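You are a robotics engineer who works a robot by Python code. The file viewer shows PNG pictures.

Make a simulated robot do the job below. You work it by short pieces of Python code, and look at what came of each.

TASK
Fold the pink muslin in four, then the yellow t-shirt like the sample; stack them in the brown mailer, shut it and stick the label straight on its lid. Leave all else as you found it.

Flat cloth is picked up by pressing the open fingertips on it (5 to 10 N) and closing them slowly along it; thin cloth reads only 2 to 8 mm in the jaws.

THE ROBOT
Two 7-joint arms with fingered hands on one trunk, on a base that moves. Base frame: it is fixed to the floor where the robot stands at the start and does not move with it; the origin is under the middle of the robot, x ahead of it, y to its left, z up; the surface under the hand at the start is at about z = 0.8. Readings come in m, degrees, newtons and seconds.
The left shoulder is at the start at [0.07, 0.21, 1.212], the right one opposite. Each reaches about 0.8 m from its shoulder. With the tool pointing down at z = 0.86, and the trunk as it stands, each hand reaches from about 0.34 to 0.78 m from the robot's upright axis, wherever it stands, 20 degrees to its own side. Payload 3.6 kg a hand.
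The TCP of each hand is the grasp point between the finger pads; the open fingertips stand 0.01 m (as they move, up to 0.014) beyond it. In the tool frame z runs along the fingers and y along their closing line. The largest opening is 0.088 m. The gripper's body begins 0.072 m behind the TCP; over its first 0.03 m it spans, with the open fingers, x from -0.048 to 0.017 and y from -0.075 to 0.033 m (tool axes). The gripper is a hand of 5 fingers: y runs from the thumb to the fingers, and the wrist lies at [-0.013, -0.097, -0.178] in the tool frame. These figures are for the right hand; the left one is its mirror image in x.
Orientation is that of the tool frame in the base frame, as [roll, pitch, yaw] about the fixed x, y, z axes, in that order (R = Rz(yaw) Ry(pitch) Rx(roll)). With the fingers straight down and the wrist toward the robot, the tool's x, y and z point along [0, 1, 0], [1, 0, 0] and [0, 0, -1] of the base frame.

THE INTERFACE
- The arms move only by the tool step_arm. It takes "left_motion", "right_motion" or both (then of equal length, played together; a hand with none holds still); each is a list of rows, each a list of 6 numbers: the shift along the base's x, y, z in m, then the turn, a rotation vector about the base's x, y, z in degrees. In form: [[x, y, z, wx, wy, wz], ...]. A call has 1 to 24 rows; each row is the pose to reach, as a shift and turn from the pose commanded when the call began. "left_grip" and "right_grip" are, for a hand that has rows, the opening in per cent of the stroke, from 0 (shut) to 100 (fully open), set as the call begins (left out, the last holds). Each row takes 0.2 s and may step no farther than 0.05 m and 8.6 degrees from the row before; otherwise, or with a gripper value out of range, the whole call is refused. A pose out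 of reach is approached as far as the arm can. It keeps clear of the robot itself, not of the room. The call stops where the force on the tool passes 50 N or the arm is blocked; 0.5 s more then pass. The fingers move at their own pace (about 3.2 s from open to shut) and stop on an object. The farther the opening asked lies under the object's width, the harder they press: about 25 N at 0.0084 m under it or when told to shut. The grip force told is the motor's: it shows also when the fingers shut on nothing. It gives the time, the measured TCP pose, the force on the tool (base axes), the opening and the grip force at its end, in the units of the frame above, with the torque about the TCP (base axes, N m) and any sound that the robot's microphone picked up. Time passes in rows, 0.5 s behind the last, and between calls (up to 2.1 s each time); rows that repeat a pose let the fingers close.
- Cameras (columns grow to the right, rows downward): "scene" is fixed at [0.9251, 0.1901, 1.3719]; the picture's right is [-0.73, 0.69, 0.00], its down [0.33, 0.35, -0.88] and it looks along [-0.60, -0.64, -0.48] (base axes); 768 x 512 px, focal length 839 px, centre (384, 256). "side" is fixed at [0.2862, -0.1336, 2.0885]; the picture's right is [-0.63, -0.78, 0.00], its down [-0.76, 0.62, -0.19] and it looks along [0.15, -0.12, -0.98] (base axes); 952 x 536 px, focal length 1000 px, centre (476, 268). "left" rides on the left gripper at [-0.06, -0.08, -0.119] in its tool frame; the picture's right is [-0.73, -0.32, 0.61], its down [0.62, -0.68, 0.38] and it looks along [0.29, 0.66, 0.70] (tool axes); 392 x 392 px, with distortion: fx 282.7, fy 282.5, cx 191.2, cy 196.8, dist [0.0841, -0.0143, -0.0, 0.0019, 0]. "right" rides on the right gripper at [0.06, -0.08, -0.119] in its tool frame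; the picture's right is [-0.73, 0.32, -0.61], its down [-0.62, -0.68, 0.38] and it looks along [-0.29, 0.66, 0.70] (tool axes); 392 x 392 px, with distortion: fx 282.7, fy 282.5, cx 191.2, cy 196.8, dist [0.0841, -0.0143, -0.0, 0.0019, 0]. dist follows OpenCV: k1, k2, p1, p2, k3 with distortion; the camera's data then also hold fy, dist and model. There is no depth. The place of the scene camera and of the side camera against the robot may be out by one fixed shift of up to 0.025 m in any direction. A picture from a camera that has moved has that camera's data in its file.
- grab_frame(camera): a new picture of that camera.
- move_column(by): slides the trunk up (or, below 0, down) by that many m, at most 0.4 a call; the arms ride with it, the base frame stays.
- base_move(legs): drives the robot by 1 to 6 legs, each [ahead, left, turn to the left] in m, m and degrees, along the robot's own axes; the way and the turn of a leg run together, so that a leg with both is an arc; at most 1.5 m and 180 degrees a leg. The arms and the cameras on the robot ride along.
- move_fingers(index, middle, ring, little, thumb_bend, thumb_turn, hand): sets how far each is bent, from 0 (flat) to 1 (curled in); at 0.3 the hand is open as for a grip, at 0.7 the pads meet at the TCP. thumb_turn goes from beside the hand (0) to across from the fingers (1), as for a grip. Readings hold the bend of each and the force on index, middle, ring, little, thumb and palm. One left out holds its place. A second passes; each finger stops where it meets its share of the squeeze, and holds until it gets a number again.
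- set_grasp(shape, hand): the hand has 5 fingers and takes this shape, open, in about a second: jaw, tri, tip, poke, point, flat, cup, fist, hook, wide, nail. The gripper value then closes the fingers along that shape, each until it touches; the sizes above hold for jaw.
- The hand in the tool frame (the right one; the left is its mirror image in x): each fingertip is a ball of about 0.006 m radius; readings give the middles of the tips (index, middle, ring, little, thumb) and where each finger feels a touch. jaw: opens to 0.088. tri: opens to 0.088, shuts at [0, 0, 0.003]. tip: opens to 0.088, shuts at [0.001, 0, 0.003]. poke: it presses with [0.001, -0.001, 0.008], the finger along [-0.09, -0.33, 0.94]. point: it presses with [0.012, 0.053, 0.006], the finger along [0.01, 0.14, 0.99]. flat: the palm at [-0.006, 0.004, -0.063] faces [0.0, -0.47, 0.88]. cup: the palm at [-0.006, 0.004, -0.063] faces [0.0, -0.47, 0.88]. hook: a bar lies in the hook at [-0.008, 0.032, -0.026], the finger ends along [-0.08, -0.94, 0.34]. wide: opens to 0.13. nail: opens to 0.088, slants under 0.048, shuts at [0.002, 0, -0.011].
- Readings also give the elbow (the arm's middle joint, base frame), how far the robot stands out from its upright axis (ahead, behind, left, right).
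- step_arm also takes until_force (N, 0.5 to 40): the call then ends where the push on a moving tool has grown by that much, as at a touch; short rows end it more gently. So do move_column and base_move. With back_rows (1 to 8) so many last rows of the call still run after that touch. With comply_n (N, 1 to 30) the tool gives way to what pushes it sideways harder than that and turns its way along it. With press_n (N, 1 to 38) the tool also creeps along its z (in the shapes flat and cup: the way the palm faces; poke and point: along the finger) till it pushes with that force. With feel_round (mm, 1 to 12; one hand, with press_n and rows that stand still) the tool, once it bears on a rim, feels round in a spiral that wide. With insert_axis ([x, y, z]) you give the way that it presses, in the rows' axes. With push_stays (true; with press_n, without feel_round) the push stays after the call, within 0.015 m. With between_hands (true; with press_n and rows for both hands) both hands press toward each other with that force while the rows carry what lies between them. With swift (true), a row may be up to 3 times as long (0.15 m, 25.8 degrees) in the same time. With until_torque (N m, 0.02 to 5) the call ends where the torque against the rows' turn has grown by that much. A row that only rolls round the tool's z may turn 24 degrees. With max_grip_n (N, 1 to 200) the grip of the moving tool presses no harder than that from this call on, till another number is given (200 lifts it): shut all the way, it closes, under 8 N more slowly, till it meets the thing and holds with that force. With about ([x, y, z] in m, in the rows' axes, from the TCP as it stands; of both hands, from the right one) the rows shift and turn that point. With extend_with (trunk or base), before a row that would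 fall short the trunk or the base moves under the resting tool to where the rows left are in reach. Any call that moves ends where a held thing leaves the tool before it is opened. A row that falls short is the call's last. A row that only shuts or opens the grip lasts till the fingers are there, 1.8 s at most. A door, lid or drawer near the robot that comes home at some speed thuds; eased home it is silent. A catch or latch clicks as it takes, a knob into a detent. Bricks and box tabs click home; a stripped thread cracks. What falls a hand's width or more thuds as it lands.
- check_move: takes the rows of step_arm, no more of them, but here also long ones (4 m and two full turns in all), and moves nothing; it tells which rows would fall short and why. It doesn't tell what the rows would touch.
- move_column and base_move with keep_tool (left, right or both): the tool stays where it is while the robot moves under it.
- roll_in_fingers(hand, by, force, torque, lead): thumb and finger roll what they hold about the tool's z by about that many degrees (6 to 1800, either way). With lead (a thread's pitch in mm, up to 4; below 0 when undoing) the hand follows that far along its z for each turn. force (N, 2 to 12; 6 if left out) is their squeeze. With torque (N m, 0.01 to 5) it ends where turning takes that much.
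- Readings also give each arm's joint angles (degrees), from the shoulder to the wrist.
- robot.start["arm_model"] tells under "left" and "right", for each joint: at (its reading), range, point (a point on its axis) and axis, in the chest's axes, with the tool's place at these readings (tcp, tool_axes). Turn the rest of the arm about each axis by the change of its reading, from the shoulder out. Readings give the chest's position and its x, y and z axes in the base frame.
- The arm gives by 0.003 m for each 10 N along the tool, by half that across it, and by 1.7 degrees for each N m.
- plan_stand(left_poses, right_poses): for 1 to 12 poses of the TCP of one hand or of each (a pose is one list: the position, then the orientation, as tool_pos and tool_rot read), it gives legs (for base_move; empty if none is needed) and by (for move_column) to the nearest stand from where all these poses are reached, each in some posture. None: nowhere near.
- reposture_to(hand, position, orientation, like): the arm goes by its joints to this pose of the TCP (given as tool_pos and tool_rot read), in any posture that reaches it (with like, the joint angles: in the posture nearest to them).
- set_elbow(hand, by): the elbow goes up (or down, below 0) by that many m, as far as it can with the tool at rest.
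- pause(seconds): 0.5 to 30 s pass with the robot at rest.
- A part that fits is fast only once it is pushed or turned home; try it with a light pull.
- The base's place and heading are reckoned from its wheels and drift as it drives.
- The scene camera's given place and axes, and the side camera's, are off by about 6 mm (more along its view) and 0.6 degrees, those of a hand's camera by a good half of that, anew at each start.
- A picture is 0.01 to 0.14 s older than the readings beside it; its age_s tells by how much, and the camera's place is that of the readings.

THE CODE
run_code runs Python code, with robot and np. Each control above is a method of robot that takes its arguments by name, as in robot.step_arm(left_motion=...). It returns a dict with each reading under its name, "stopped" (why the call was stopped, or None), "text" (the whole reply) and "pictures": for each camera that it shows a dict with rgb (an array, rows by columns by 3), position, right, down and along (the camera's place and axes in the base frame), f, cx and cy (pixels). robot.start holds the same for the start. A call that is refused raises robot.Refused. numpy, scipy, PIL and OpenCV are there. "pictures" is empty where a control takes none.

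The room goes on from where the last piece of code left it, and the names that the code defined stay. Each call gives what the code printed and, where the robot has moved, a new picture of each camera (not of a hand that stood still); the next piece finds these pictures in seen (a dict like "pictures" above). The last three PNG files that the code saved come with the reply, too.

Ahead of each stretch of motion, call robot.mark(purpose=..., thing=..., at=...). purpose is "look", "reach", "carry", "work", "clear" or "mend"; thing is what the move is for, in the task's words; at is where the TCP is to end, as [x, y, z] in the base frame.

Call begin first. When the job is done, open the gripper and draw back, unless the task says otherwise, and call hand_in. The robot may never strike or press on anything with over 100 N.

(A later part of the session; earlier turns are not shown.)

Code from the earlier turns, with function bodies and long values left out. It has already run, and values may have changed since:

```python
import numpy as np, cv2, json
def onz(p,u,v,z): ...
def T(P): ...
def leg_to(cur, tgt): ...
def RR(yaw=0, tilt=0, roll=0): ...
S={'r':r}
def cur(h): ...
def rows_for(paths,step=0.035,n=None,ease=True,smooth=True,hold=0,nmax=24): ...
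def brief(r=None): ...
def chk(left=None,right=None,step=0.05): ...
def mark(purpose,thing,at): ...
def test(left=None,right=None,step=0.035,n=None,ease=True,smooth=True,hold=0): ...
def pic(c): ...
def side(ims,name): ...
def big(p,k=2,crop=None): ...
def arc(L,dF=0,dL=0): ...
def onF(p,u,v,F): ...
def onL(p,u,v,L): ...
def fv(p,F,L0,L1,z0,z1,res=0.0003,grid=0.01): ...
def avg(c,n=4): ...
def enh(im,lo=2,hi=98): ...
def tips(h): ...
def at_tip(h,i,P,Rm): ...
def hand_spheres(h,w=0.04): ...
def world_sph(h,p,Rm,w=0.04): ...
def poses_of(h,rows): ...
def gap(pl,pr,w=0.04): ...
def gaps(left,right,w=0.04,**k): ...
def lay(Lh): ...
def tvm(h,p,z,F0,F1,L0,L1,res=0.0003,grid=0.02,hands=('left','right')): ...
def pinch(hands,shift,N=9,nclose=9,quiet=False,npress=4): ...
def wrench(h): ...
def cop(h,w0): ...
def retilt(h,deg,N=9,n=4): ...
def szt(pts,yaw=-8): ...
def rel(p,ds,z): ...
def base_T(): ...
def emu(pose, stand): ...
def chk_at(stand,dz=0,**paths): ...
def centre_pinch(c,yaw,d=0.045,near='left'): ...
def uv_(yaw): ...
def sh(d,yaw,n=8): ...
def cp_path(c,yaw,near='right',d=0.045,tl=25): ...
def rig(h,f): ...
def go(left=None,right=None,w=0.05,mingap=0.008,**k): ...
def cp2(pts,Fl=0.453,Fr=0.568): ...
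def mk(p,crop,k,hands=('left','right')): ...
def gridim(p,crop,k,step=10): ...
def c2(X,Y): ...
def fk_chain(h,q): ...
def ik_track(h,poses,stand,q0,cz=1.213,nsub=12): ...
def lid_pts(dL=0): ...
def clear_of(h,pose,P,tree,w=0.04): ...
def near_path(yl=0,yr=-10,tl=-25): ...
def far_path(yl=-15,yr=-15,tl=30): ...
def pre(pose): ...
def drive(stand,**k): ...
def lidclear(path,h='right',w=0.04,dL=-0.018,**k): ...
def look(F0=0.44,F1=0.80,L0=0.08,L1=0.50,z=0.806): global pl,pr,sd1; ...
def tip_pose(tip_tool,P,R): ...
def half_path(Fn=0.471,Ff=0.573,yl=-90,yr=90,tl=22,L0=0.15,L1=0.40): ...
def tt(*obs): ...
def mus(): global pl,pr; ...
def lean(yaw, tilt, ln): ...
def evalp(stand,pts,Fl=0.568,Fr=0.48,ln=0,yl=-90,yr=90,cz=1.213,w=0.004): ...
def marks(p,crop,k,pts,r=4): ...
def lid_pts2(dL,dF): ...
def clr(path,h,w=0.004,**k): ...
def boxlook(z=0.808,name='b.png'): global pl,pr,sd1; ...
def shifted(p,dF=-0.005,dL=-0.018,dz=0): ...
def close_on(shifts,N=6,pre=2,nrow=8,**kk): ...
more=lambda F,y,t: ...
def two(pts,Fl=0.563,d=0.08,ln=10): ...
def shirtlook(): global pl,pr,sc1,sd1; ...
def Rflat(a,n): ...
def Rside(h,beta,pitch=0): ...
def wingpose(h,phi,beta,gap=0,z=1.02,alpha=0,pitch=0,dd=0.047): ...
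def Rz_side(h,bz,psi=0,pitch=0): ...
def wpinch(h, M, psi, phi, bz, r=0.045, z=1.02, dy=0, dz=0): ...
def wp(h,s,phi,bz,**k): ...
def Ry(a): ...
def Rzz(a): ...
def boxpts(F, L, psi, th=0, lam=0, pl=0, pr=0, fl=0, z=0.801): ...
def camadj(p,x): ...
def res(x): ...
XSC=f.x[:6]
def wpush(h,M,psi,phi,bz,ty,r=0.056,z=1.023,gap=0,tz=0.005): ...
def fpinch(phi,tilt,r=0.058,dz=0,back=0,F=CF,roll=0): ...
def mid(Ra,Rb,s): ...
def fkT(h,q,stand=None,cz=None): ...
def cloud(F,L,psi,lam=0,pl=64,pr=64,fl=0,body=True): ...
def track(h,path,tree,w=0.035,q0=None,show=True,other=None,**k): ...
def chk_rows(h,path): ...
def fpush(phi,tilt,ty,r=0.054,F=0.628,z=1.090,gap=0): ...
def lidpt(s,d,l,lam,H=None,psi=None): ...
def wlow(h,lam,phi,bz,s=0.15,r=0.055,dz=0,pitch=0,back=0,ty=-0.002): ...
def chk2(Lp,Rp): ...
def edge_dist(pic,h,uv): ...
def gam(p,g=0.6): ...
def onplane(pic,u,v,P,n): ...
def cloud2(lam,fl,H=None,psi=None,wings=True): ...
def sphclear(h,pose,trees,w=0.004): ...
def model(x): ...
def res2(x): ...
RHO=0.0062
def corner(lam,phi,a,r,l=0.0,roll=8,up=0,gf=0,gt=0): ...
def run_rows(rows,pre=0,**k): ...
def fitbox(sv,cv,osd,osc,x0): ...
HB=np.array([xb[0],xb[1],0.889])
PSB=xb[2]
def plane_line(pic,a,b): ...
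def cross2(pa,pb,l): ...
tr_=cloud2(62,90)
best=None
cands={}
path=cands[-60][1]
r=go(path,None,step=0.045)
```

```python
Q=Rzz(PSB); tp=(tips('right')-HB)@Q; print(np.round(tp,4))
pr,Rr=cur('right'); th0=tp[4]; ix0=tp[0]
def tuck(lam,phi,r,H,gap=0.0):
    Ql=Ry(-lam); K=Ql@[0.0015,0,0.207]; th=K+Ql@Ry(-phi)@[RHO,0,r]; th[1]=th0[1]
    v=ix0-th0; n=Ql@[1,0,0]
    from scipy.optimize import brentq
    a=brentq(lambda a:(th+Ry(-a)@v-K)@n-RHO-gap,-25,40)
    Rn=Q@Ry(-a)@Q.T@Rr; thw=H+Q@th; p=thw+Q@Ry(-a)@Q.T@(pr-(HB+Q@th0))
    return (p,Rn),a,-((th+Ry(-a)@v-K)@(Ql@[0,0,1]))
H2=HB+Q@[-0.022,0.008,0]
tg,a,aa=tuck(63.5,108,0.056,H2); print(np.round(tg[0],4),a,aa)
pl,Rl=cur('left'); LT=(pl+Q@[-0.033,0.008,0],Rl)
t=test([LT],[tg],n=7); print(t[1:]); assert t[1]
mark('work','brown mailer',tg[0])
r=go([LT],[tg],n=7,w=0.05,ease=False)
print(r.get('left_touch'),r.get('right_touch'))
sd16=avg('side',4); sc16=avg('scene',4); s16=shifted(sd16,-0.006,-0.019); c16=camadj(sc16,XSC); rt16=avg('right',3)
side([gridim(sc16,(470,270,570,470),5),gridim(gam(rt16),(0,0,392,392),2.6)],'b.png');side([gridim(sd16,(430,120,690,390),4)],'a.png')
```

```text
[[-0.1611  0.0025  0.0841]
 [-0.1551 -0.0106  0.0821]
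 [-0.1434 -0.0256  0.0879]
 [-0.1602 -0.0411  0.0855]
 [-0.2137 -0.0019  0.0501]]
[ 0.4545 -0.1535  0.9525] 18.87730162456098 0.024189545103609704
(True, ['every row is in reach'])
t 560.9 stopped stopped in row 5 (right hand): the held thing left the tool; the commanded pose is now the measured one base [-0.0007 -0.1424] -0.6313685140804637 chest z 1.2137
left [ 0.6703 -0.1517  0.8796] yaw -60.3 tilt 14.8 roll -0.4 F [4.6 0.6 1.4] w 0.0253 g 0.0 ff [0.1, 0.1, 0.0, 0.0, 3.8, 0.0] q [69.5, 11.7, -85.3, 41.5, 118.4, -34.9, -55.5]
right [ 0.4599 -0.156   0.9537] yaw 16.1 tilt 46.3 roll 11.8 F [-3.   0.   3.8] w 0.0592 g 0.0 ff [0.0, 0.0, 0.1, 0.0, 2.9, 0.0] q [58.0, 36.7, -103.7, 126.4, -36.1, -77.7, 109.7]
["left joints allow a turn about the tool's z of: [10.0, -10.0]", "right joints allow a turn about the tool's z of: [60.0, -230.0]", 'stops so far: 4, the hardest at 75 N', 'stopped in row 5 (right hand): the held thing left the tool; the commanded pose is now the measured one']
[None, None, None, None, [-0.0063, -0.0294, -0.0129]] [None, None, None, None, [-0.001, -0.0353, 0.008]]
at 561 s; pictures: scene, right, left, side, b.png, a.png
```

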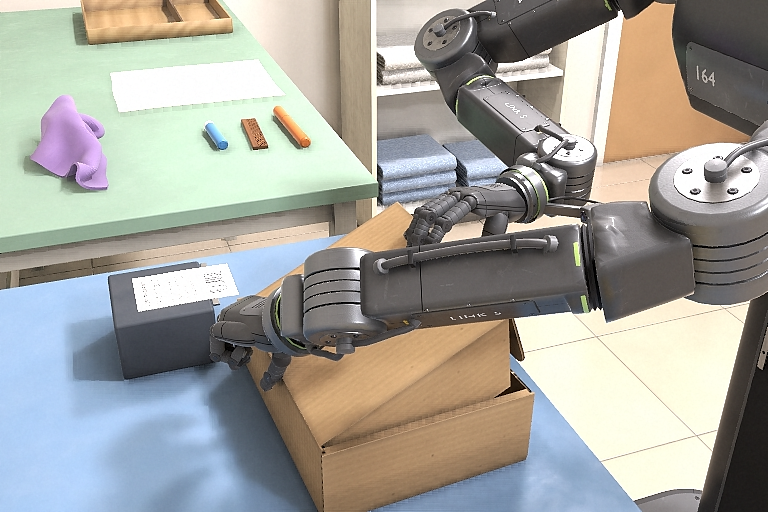

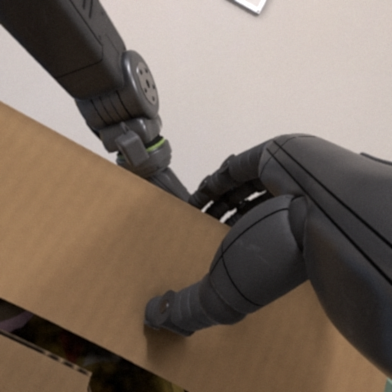

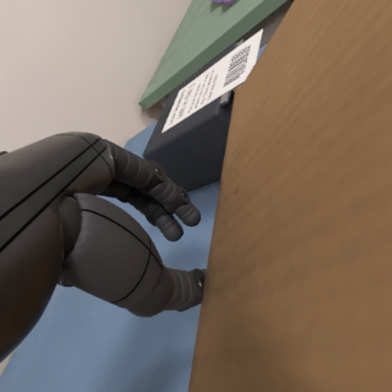

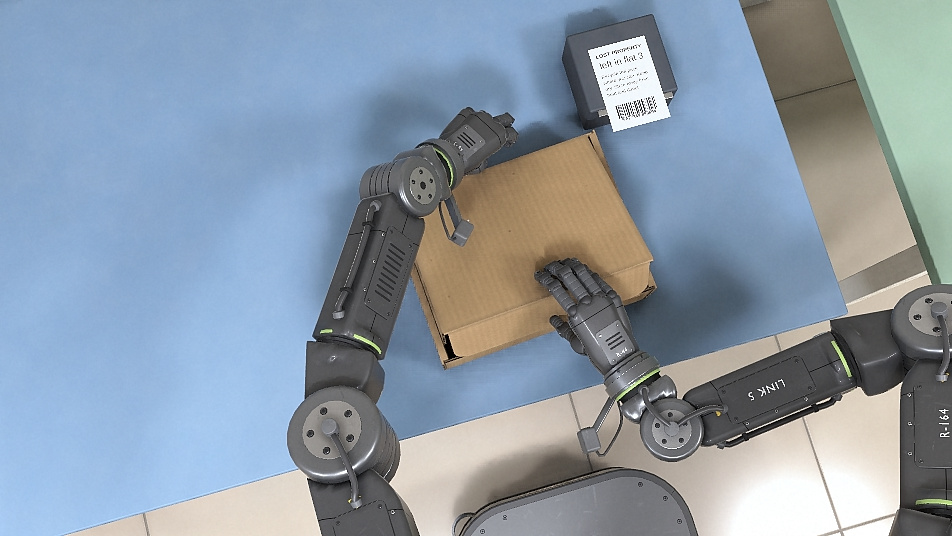

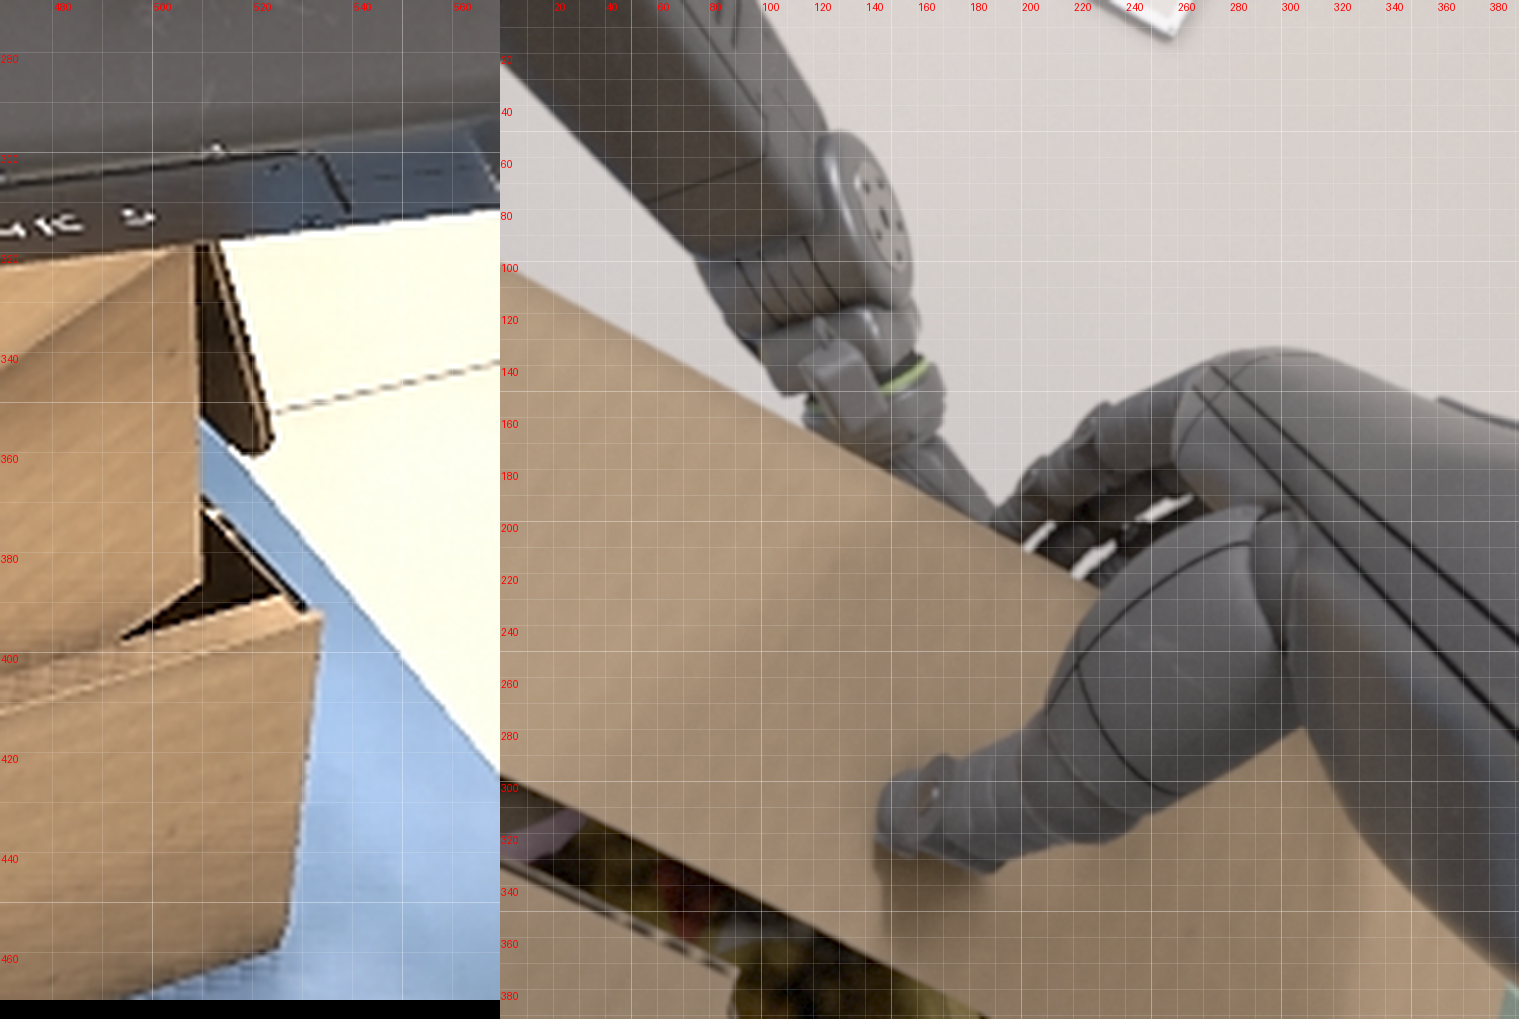

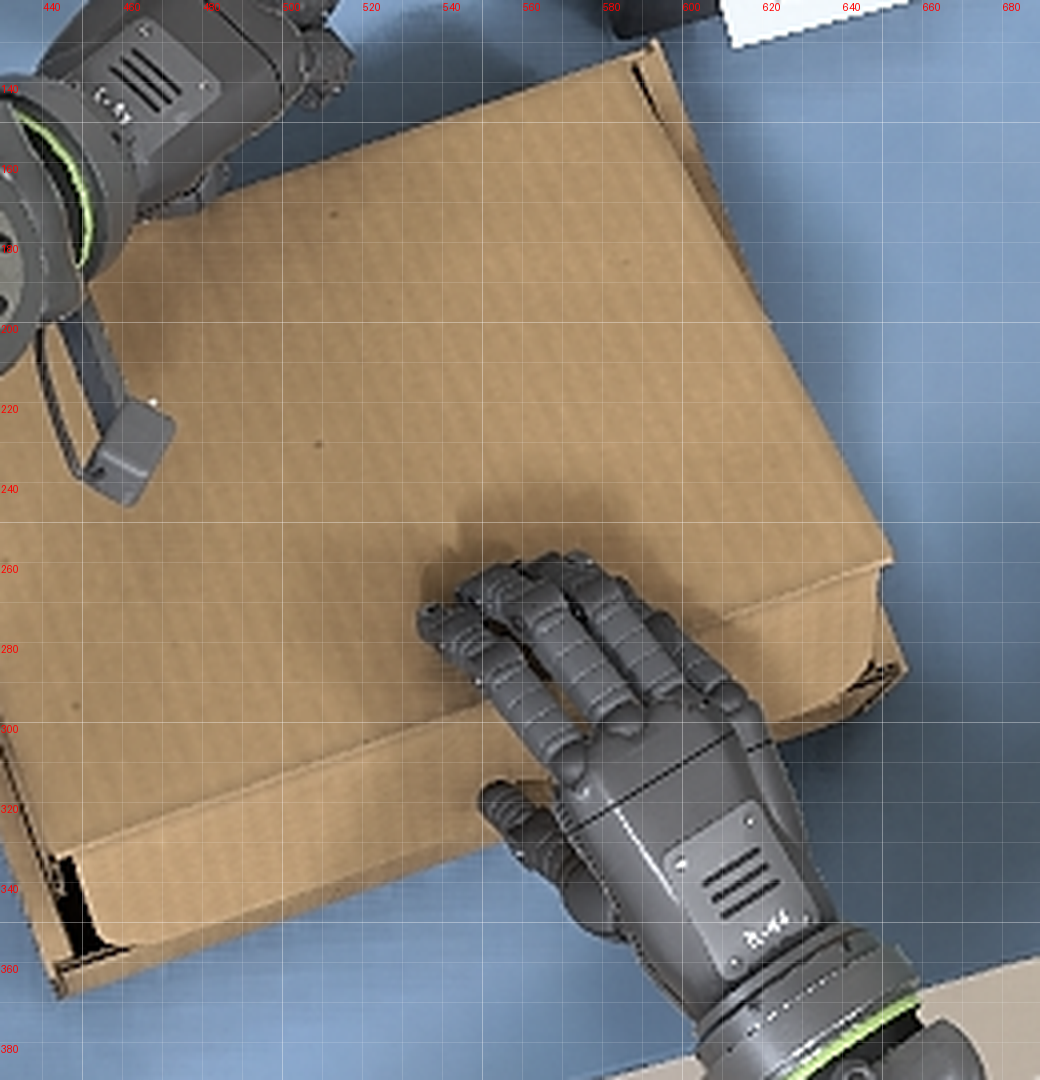

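```python
def meas(sv,rt,rr,tip_s,tip_r,cr_s,cr_r,rim_r,l=0.04):
    global HB,PSB
    rim=np.array([T(onz(rt,u,v,0.889)) for u,v in rim_r]); c=T(onz(sv,*rr,0.889))
    a=T(onz(sv,*cr_s[0],0.975)); b=T(onz(sv,*cr_s[1],0.975)); PSB=np.degrees(np.arctan2(b[0]-a[0],a[1]-b[1])); Q=Rzz(PSB)
    HB=c-Q@[0.0015,-0.136,0]; HB[2]=0.889
    print('psi',PSB,'HB',HB,'rim',np.round((rim-HB)@Q,4).tolist())
    tip=cross2(plane_line(sv,*tip_s),plane_line(rt,*tip_r),l); crs=cross2(plane_line(sv,*cr_s),plane_line(rt,*cr_r),l)
    lam=np.degrees(np.arctan2(-crs[0],crs[2])); wa=np.degrees(np.arctan2(-(tip-crs)[0],(tip-crs)[2]))
    print('tip',np.round(tip,4),'rad %.4f'%np.hypot(tip[0],tip[2]),'crease',np.round(crs,4),'rad %.4f lam %.1f phi %.1f len %.4f'%(np.hypot(crs[0],crs[2]),lam,wa%360-lam,np.linalg.norm(tip-crs)))
    print('tips',np.round((tips('right')-HB)@Q,4).tolist())
meas(s16,rt16,(593.5,129.5),((470,354.5),(550,327)),((0,298),(186,391)),((446,333.5),(650,260.5)),((0,101),(190,200)),((0,332),(88,374)))
```

```text
psi 4.173919726614857 HB [ 0.6496 -0.144   0.889 ] rim [[-0.2105, 0.0597, 0.0], [-0.2108, 0.0163, 0.0]]
tip [-0.2145  0.04    0.0164] rad 0.2151 crease [-0.1897  0.04    0.0905] rad 0.2102 lam 64.5 phi 97.0 len 0.0782
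tips [[-0.1656, 0.0071, 0.0881], [-0.1618, -0.0053, 0.0842], [-0.1612, -0.0204, 0.0839], [-0.1659, -0.0358, 0.0891], [-0.2139, 0.0027, 0.0379]]
at 561 s; pictures: none, as the robot has not moved
```

```python
Q=Rzz(PSB)
def about_thumb(d,a):
    pr,Rr=cur('right'); th=tips('right')[4]; M=Q@Ry(-a)@Q.T
    return (th+Q@np.array(d,float)+M@(pr-th),M@Rr)
pl,Rl=cur('left'); LT=(pl+Q@[-0.0135,0.002,0],Rl); tg=about_thumb([0,0.002,-0.002],-7)
t=test([LT],[tg],n=4); print(t[1:]); assert t[1]
mark('work','brown mailer',tg[0])
r=go([LT],[tg],n=4,w=0.05,ease=False)
print(r.get('left_touch'),r.get('right_touch'))
sd16=avg('side',4); sc16=avg('scene',4); s16=shifted(sd16,-0.006,-0.019); c16=camadj(sc16,XSC); rt16=avg('right',3)
side([gridim(sc16,(480,270,580,470),5),gridim(gam(rt16),(0,0,392,392),2.6)],'b.png');side([gridim(sd16,(430,120,690,390),4)],'a.png')
```

```text
(True, ['every row is in reach'])
t 562.2 stopped None base [-0.0007 -0.1424] -0.6313685140804637 chest z 1.2139
left [ 0.6567 -0.1511  0.8798] yaw -60.3 tilt 14.9 roll -0.3 F [4.8 0.1 1.2] w 0.0269 g 0.1 ff [0.0, 0.1, 0.1, 0.0, 4.4, 0.0] q [69.9, 15.6, -88.1, 49.7, 116.1, -31.5, -49.9]
right [ 0.4616 -0.1535  0.9485] yaw 14.6 tilt 38.9 roll 13.1 F [-4.9 -0.2  4.2] w 0.056 g 0.1 ff [0.0, 0.1, 0.0, 0.0, 3.7, 0.0] q [53.4, 37.4, -94.8, 127.3, -26.3, -73.7, 102.7]
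["left joints allow a turn about the tool's z of: [20.0, -10.0]", "right joints allow a turn about the tool's z of: [50.0, -240.0]", 'stops so far: 4, the hardest at 75 N']
[None, None, None, None, [-0.0053, -0.0308, -0.0128]] [None, None, None, None, [-0.0011, -0.032, 0.0061]]
at 562 s; pictures: scene, right, left, side, b.png, a.png
```

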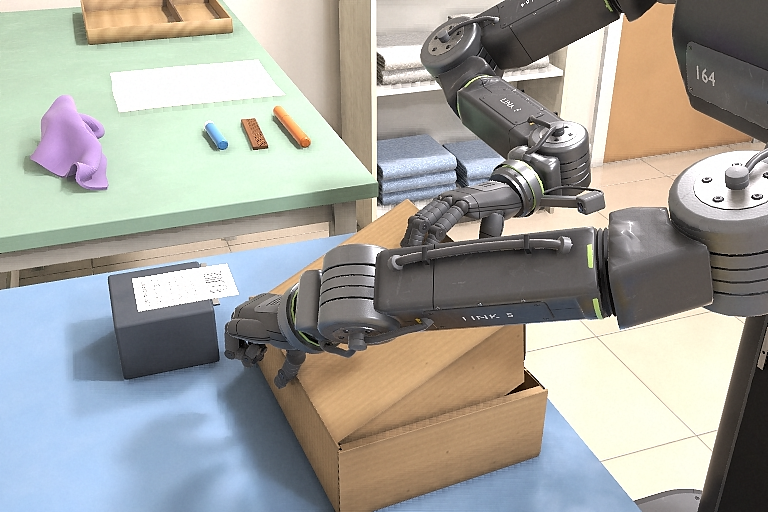

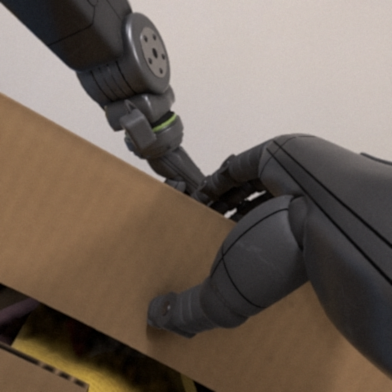

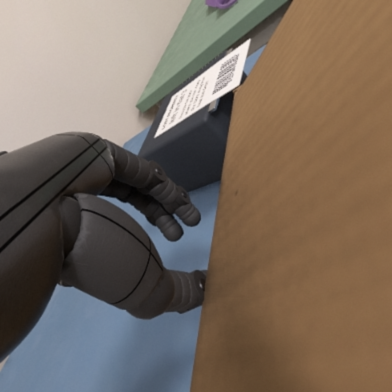

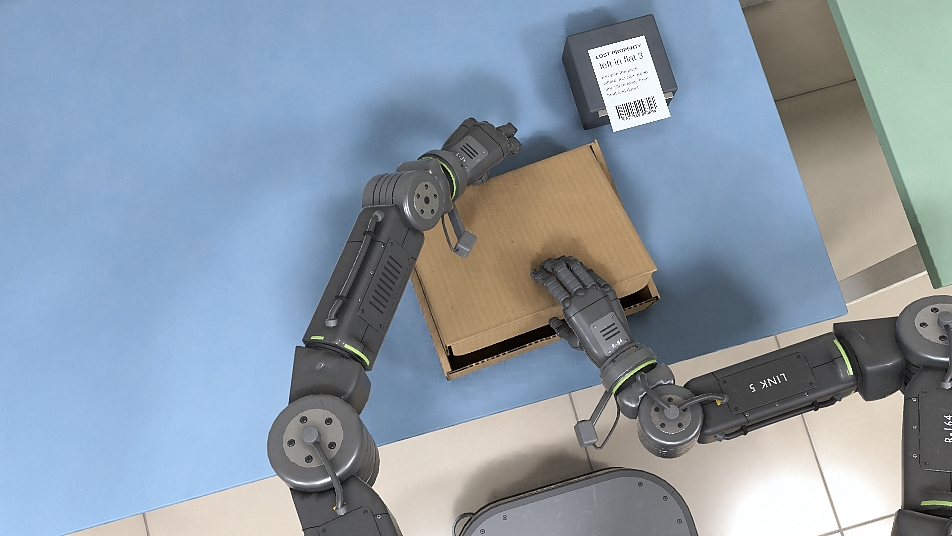

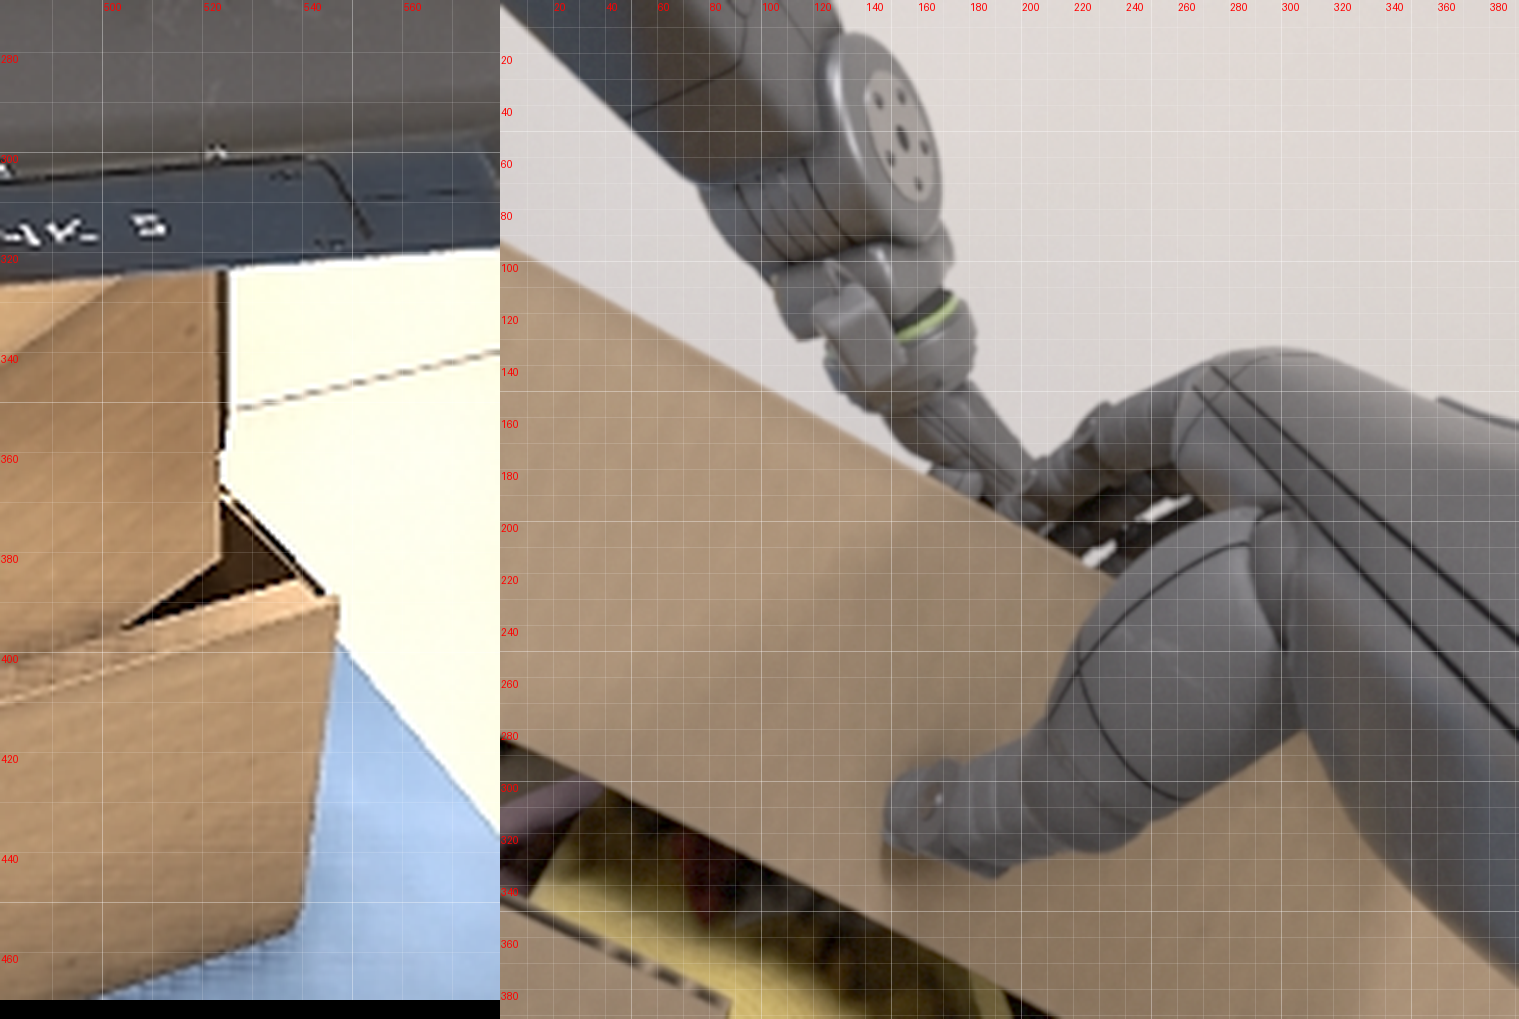

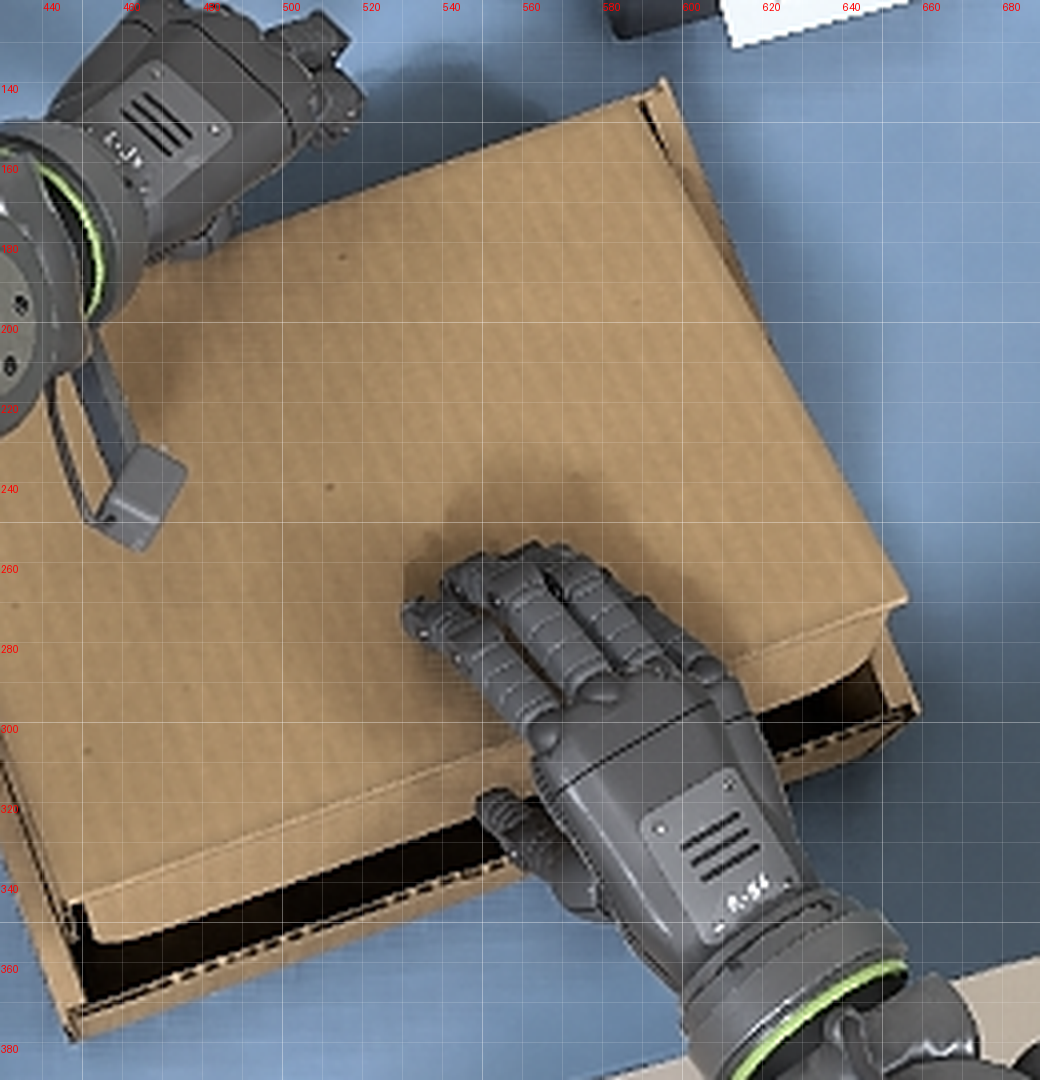

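```python
meas(s16,rt16,(595.5,138.5),((470,352),(545,324)),((0,284),(214,391)),((447,345.5),(654,270)),((0,92),(235,221)),((0,346),(88,387)))
print(S['r']['right_fingertips'])
```

```text
psi 4.48263150402475 HB [ 0.6369 -0.143   0.889 ] rim [[-0.2117, 0.0563, 0.0], [-0.2118, 0.0156, 0.0]]
tip [-0.1969  0.04    0.0132] rad 0.1973 crease [-0.1896  0.04    0.0909] rad 0.2102 lam 64.4 phi 110.2 len 0.0780
tips [[-0.1482, 0.0085, 0.0796], [-0.145, -0.004, 0.0752], [-0.1446, -0.0191, 0.0749], [-0.1485, -0.0344, 0.0807], [-0.2017, 0.0041, 0.0367]]
[[0.0049, 0.0339, 0.0023], [-0.0086, 0.0338, 0.004], [-0.0232, 0.034, 0.0002], [-0.0359, 0.0345, -0.0109], [0.0001, -0.0346, 0.0022]]
at 562 s; pictures: none, as the robot has not moved
```

```python
Q=Rzz(PSB)
p1=about_thumb([-0.003,0,-0.015],-4); p2=about_thumb([-0.005,0,-0.0295],-8)
t=test(None,[p1,p2],n=5); print(t[1:]); assert t[1]
mark('work','brown mailer',p2[0])
r=go(None,[p1,p2],n=5,ease=False,until_force=8)
print(r.get('left_touch'),r.get('right_touch')); print(np.round((tips('right')-HB)@Q,4).tolist())
```

```text
(True, ['every row is in reach'])
t 564.1 stopped None base [-0.0007 -0.1424] -0.6313685140804637 chest z 1.2139
left [ 0.6564 -0.1505  0.8798] yaw -60.3 tilt 14.9 roll -0.3 F [4.8 0.9 1. ] w 0.0262 g 0.0 ff [0.1, 0.0, 0.1, 0.0, 4.5, 0.0] q [69.9, 15.6, -88.0, 49.6, 116.2, -31.6, -50.1]
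right [ 0.4604 -0.1536  0.9174] yaw 12.9 tilt 31.7 roll 14.3 F [-6.2 -0.2  6. ] w 0.0586 g 0.0 ff [0.0, 3.6, 2.8, 0.1, 4.2, 0.0] q [52.3, 36.9, -93.9, 124.4, -19.6, -71.1, 102.5]
["right joints allow a turn about the tool's z of: [50.0, -320.0]", 'stops so far: 4, the hardest at 75 N']
[None, None, None, None, [-0.0062, -0.0298, -0.0132]] [None, [-0.012, 0.0333, 0.0086], [-0.0238, 0.032, 0.0038], None, [-0.0012, -0.033, 0.005]]
[[-0.1472, 0.0084, 0.045], [-0.1446, -0.0042, 0.0419], [-0.1426, -0.0184, 0.04], [-0.1474, -0.0344, 0.0461], [-0.2066, 0.0044, 0.0071]]
at 564 s; pictures: scene, right, side
```

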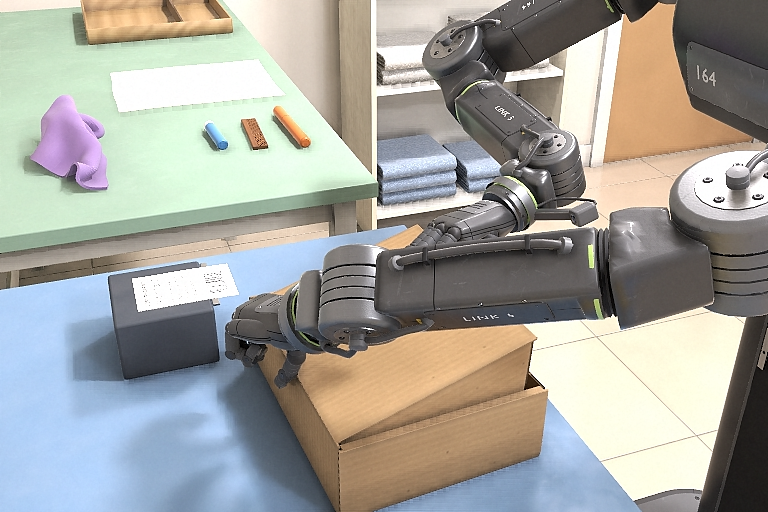

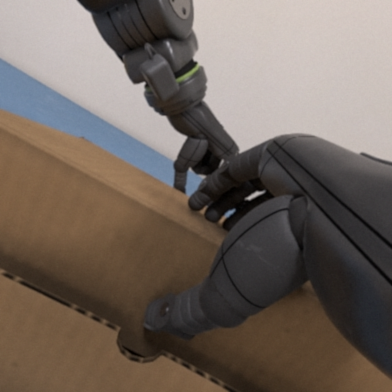

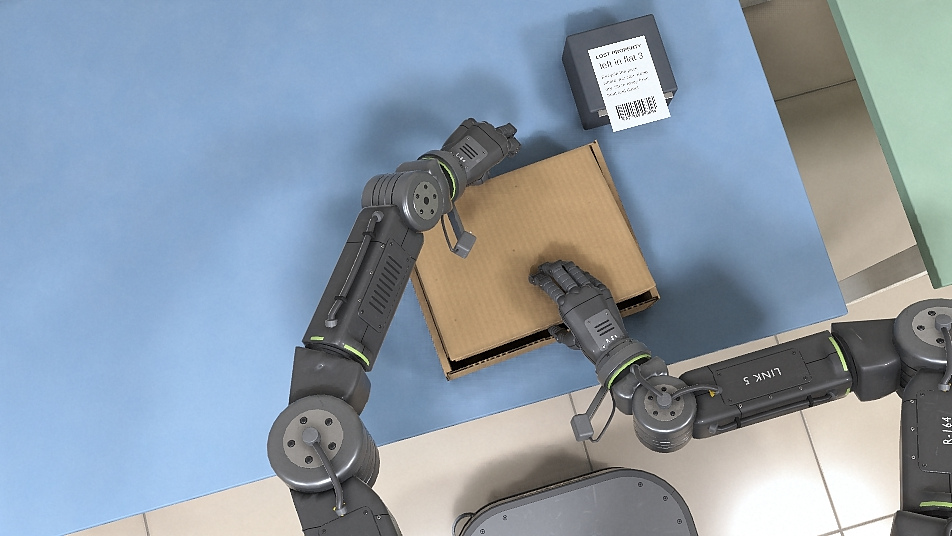

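```python
pr,Rr=cur('right'); Q=Rzz(PSB)
ft=np.array([-0.0086,0.0355,0.004]); f0=pr+Rr@ft; print(np.round((f0-HB)@Q,4))
def fpose(d,a,y): return tip_pose([-0.0086,y,0.0035],f0+Q@np.array(d,float),Q@Ry(-a)@Q.T@Rr)
W1=[fpose([0,0,-0.001],-12,0.042),fpose([-0.001,0,-0.004],-24,0.050)]
t=test(None,W1,n=6); print(t[1:]); assert t[1]
mark('work','brown mailer',fpose([-0.005,0,-0.038],-24,0.050)[0])
r=go(None,W1,n=6,ease=False,right_grip=100)
print(r.get('left_touch'),r.get('right_touch')); print(np.round((tips('right')-HB)@Q,4).tolist())
```

```text
[-0.1431 -0.004   0.0411]
(True, ['every row is in reach'])
t 565.9 stopped None base [-0.0007 -0.1424] -0.6313685140804637 chest z 1.2142
left [ 0.6564 -0.1508  0.8794] yaw -60.2 tilt 14.9 roll -0.4 F [ 0.3 -0.5  1.1] w 0.0266 g 0.0 ff [0.0, 0.0, 0.0, 0.0, 0.0, 0.0] q [69.9, 15.7, -88.4, 50.0, 115.9, -31.2, -49.5]
right [ 0.4435 -0.1546  0.9243] yaw 6.0 tilt 6.5 roll 16.5 F [-0.3  0.3  3.3] w 0.0829 g 0.0 ff [0.0, 1.0, 0.9, 0.0, 0.0, 0.2] q [61.0, 36.5, -87.6, 125.8, 19.3, -73.6, 94.5]
["right joints allow a turn about the tool's z of: [10.0, -360.0]", 'stops so far: 4, the hardest at 75 N']
None [None, [-0.012, 0.054, 0.0088], [-0.0232, 0.0504, 0.0035], None, None]
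[[-0.1452, 0.0094, 0.04], [-0.1412, -0.0048, 0.0351], [-0.1426, -0.0187, 0.0352], [-0.146, -0.0365, 0.0452], [-0.2447, 0.0047, 0.0285]]
at 566 s; pictures: scene, right, side
```

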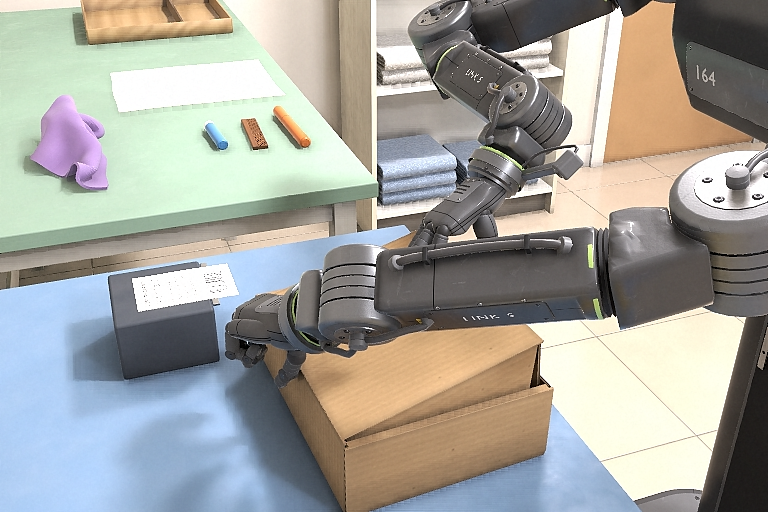

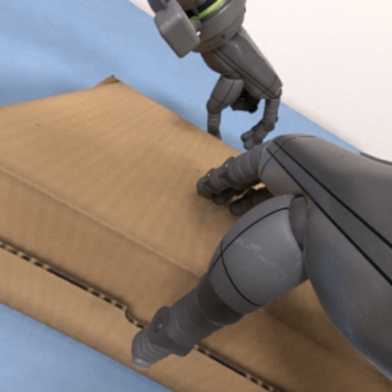

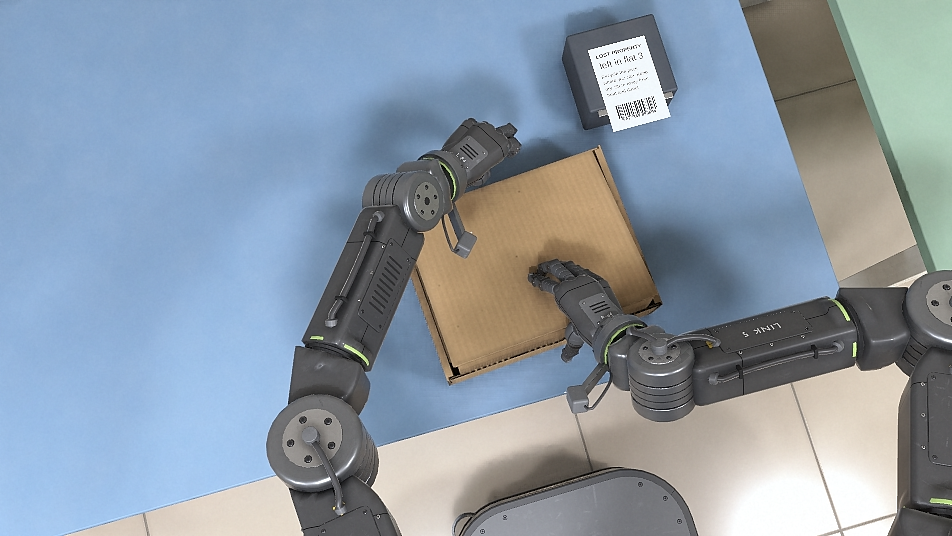

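```python
pr,Rr=cur('right'); tg=(pr+Q@[-0.004,0,-0.033],Rr)
mark('work','brown mailer',tg[0])
r=go(None,[tg],n=6,ease=False,until_force=10)
print(r.get('right_touch')); print(np.round((tips('right')-HB)@Q,4).tolist())
```

```text
t 567.8 stopped None base [-0.0007 -0.1424] -0.6313685140804637 chest z 1.2128
left [ 0.6561 -0.1508  0.8798] yaw -60.2 tilt 14.9 roll -0.3 F [ 0.6 -0.5  1.3] w 0.0266 g 0.1 ff [0.0, 0.0, 0.0, 0.0, 0.1, 0.0] q [70.1, 15.8, -88.4, 50.1, 115.9, -31.3, -49.3]
right [ 0.4392 -0.1551  0.8923] yaw 6.0 tilt 6.7 roll 16.5 F [-1.9 -0.3  5.2] w 0.0829 g 0.2 ff [0.1, 2.8, 0.6, 0.1, 0.1, 0.1] q [58.2, 36.3, -90.5, 123.4, 14.2, -70.8, 96.4]
["right joints allow a turn about the tool's z of: [10.0, -350.0]", 'stops so far: 4, the hardest at 75 N']
[None, [-0.0114, 0.0528, 0.0099], [-0.026, 0.0522, 0.0054], None, None]
[[-0.1495, 0.0092, 0.0082], [-0.1474, -0.0051, 0.0032], [-0.1477, -0.0194, 0.0025], [-0.1503, -0.0367, 0.0134], [-0.2489, 0.0046, -0.0037]]
at 568 s; pictures: scene, right, side
```

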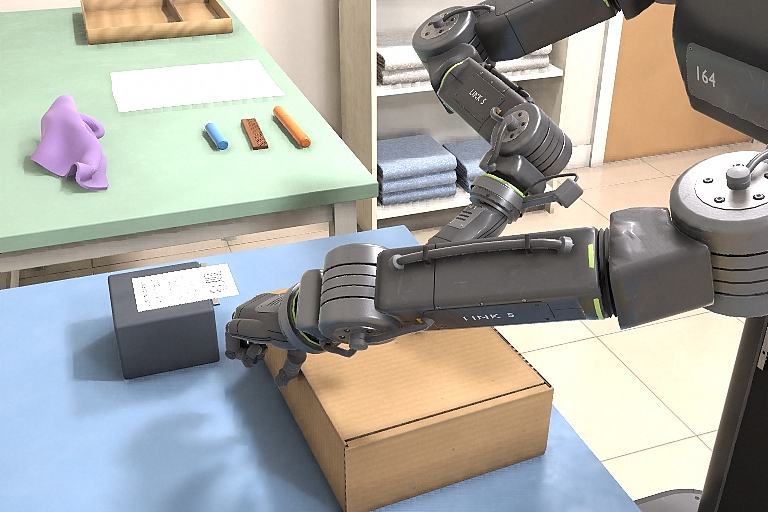

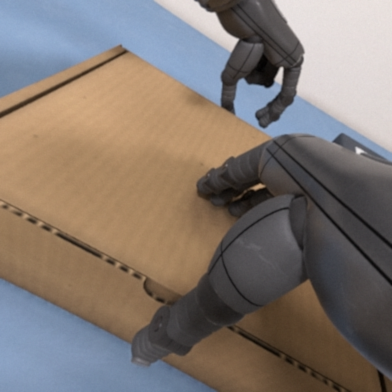

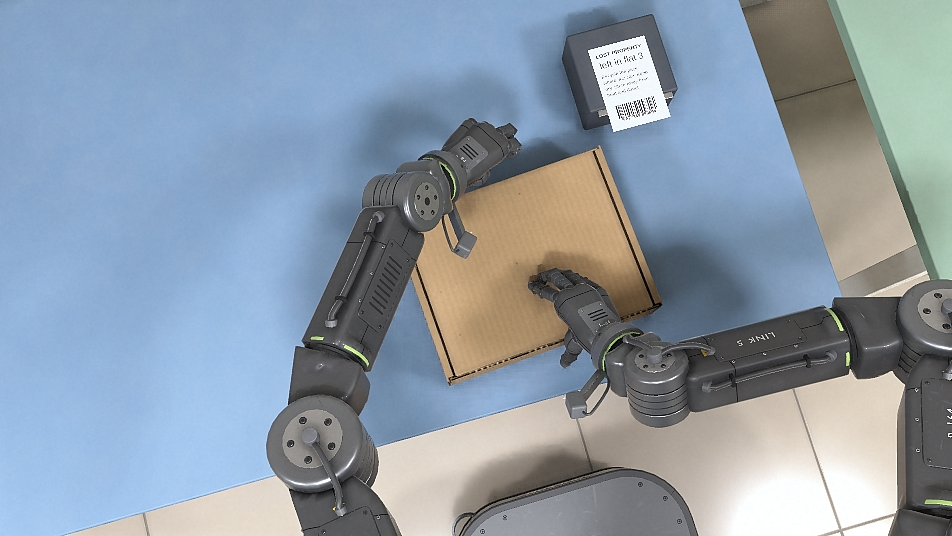

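```python
sd17=avg('side',5); sc17=avg('scene',5); s17=shifted(sd17,-0.006,-0.019); c17=camadj(sc17,XSC); lf17=avg('left',5)
side([gridim(sd17,(555,5,690,145),6,step=5),gridim(lf17,(130,20,280,200),5,step=5)],'a.png'); side([gridim(sc17,(100,245,260,390),8,step=5)],'b.png')
```

```text
at 568 s; pictures: a.png, b.png
```

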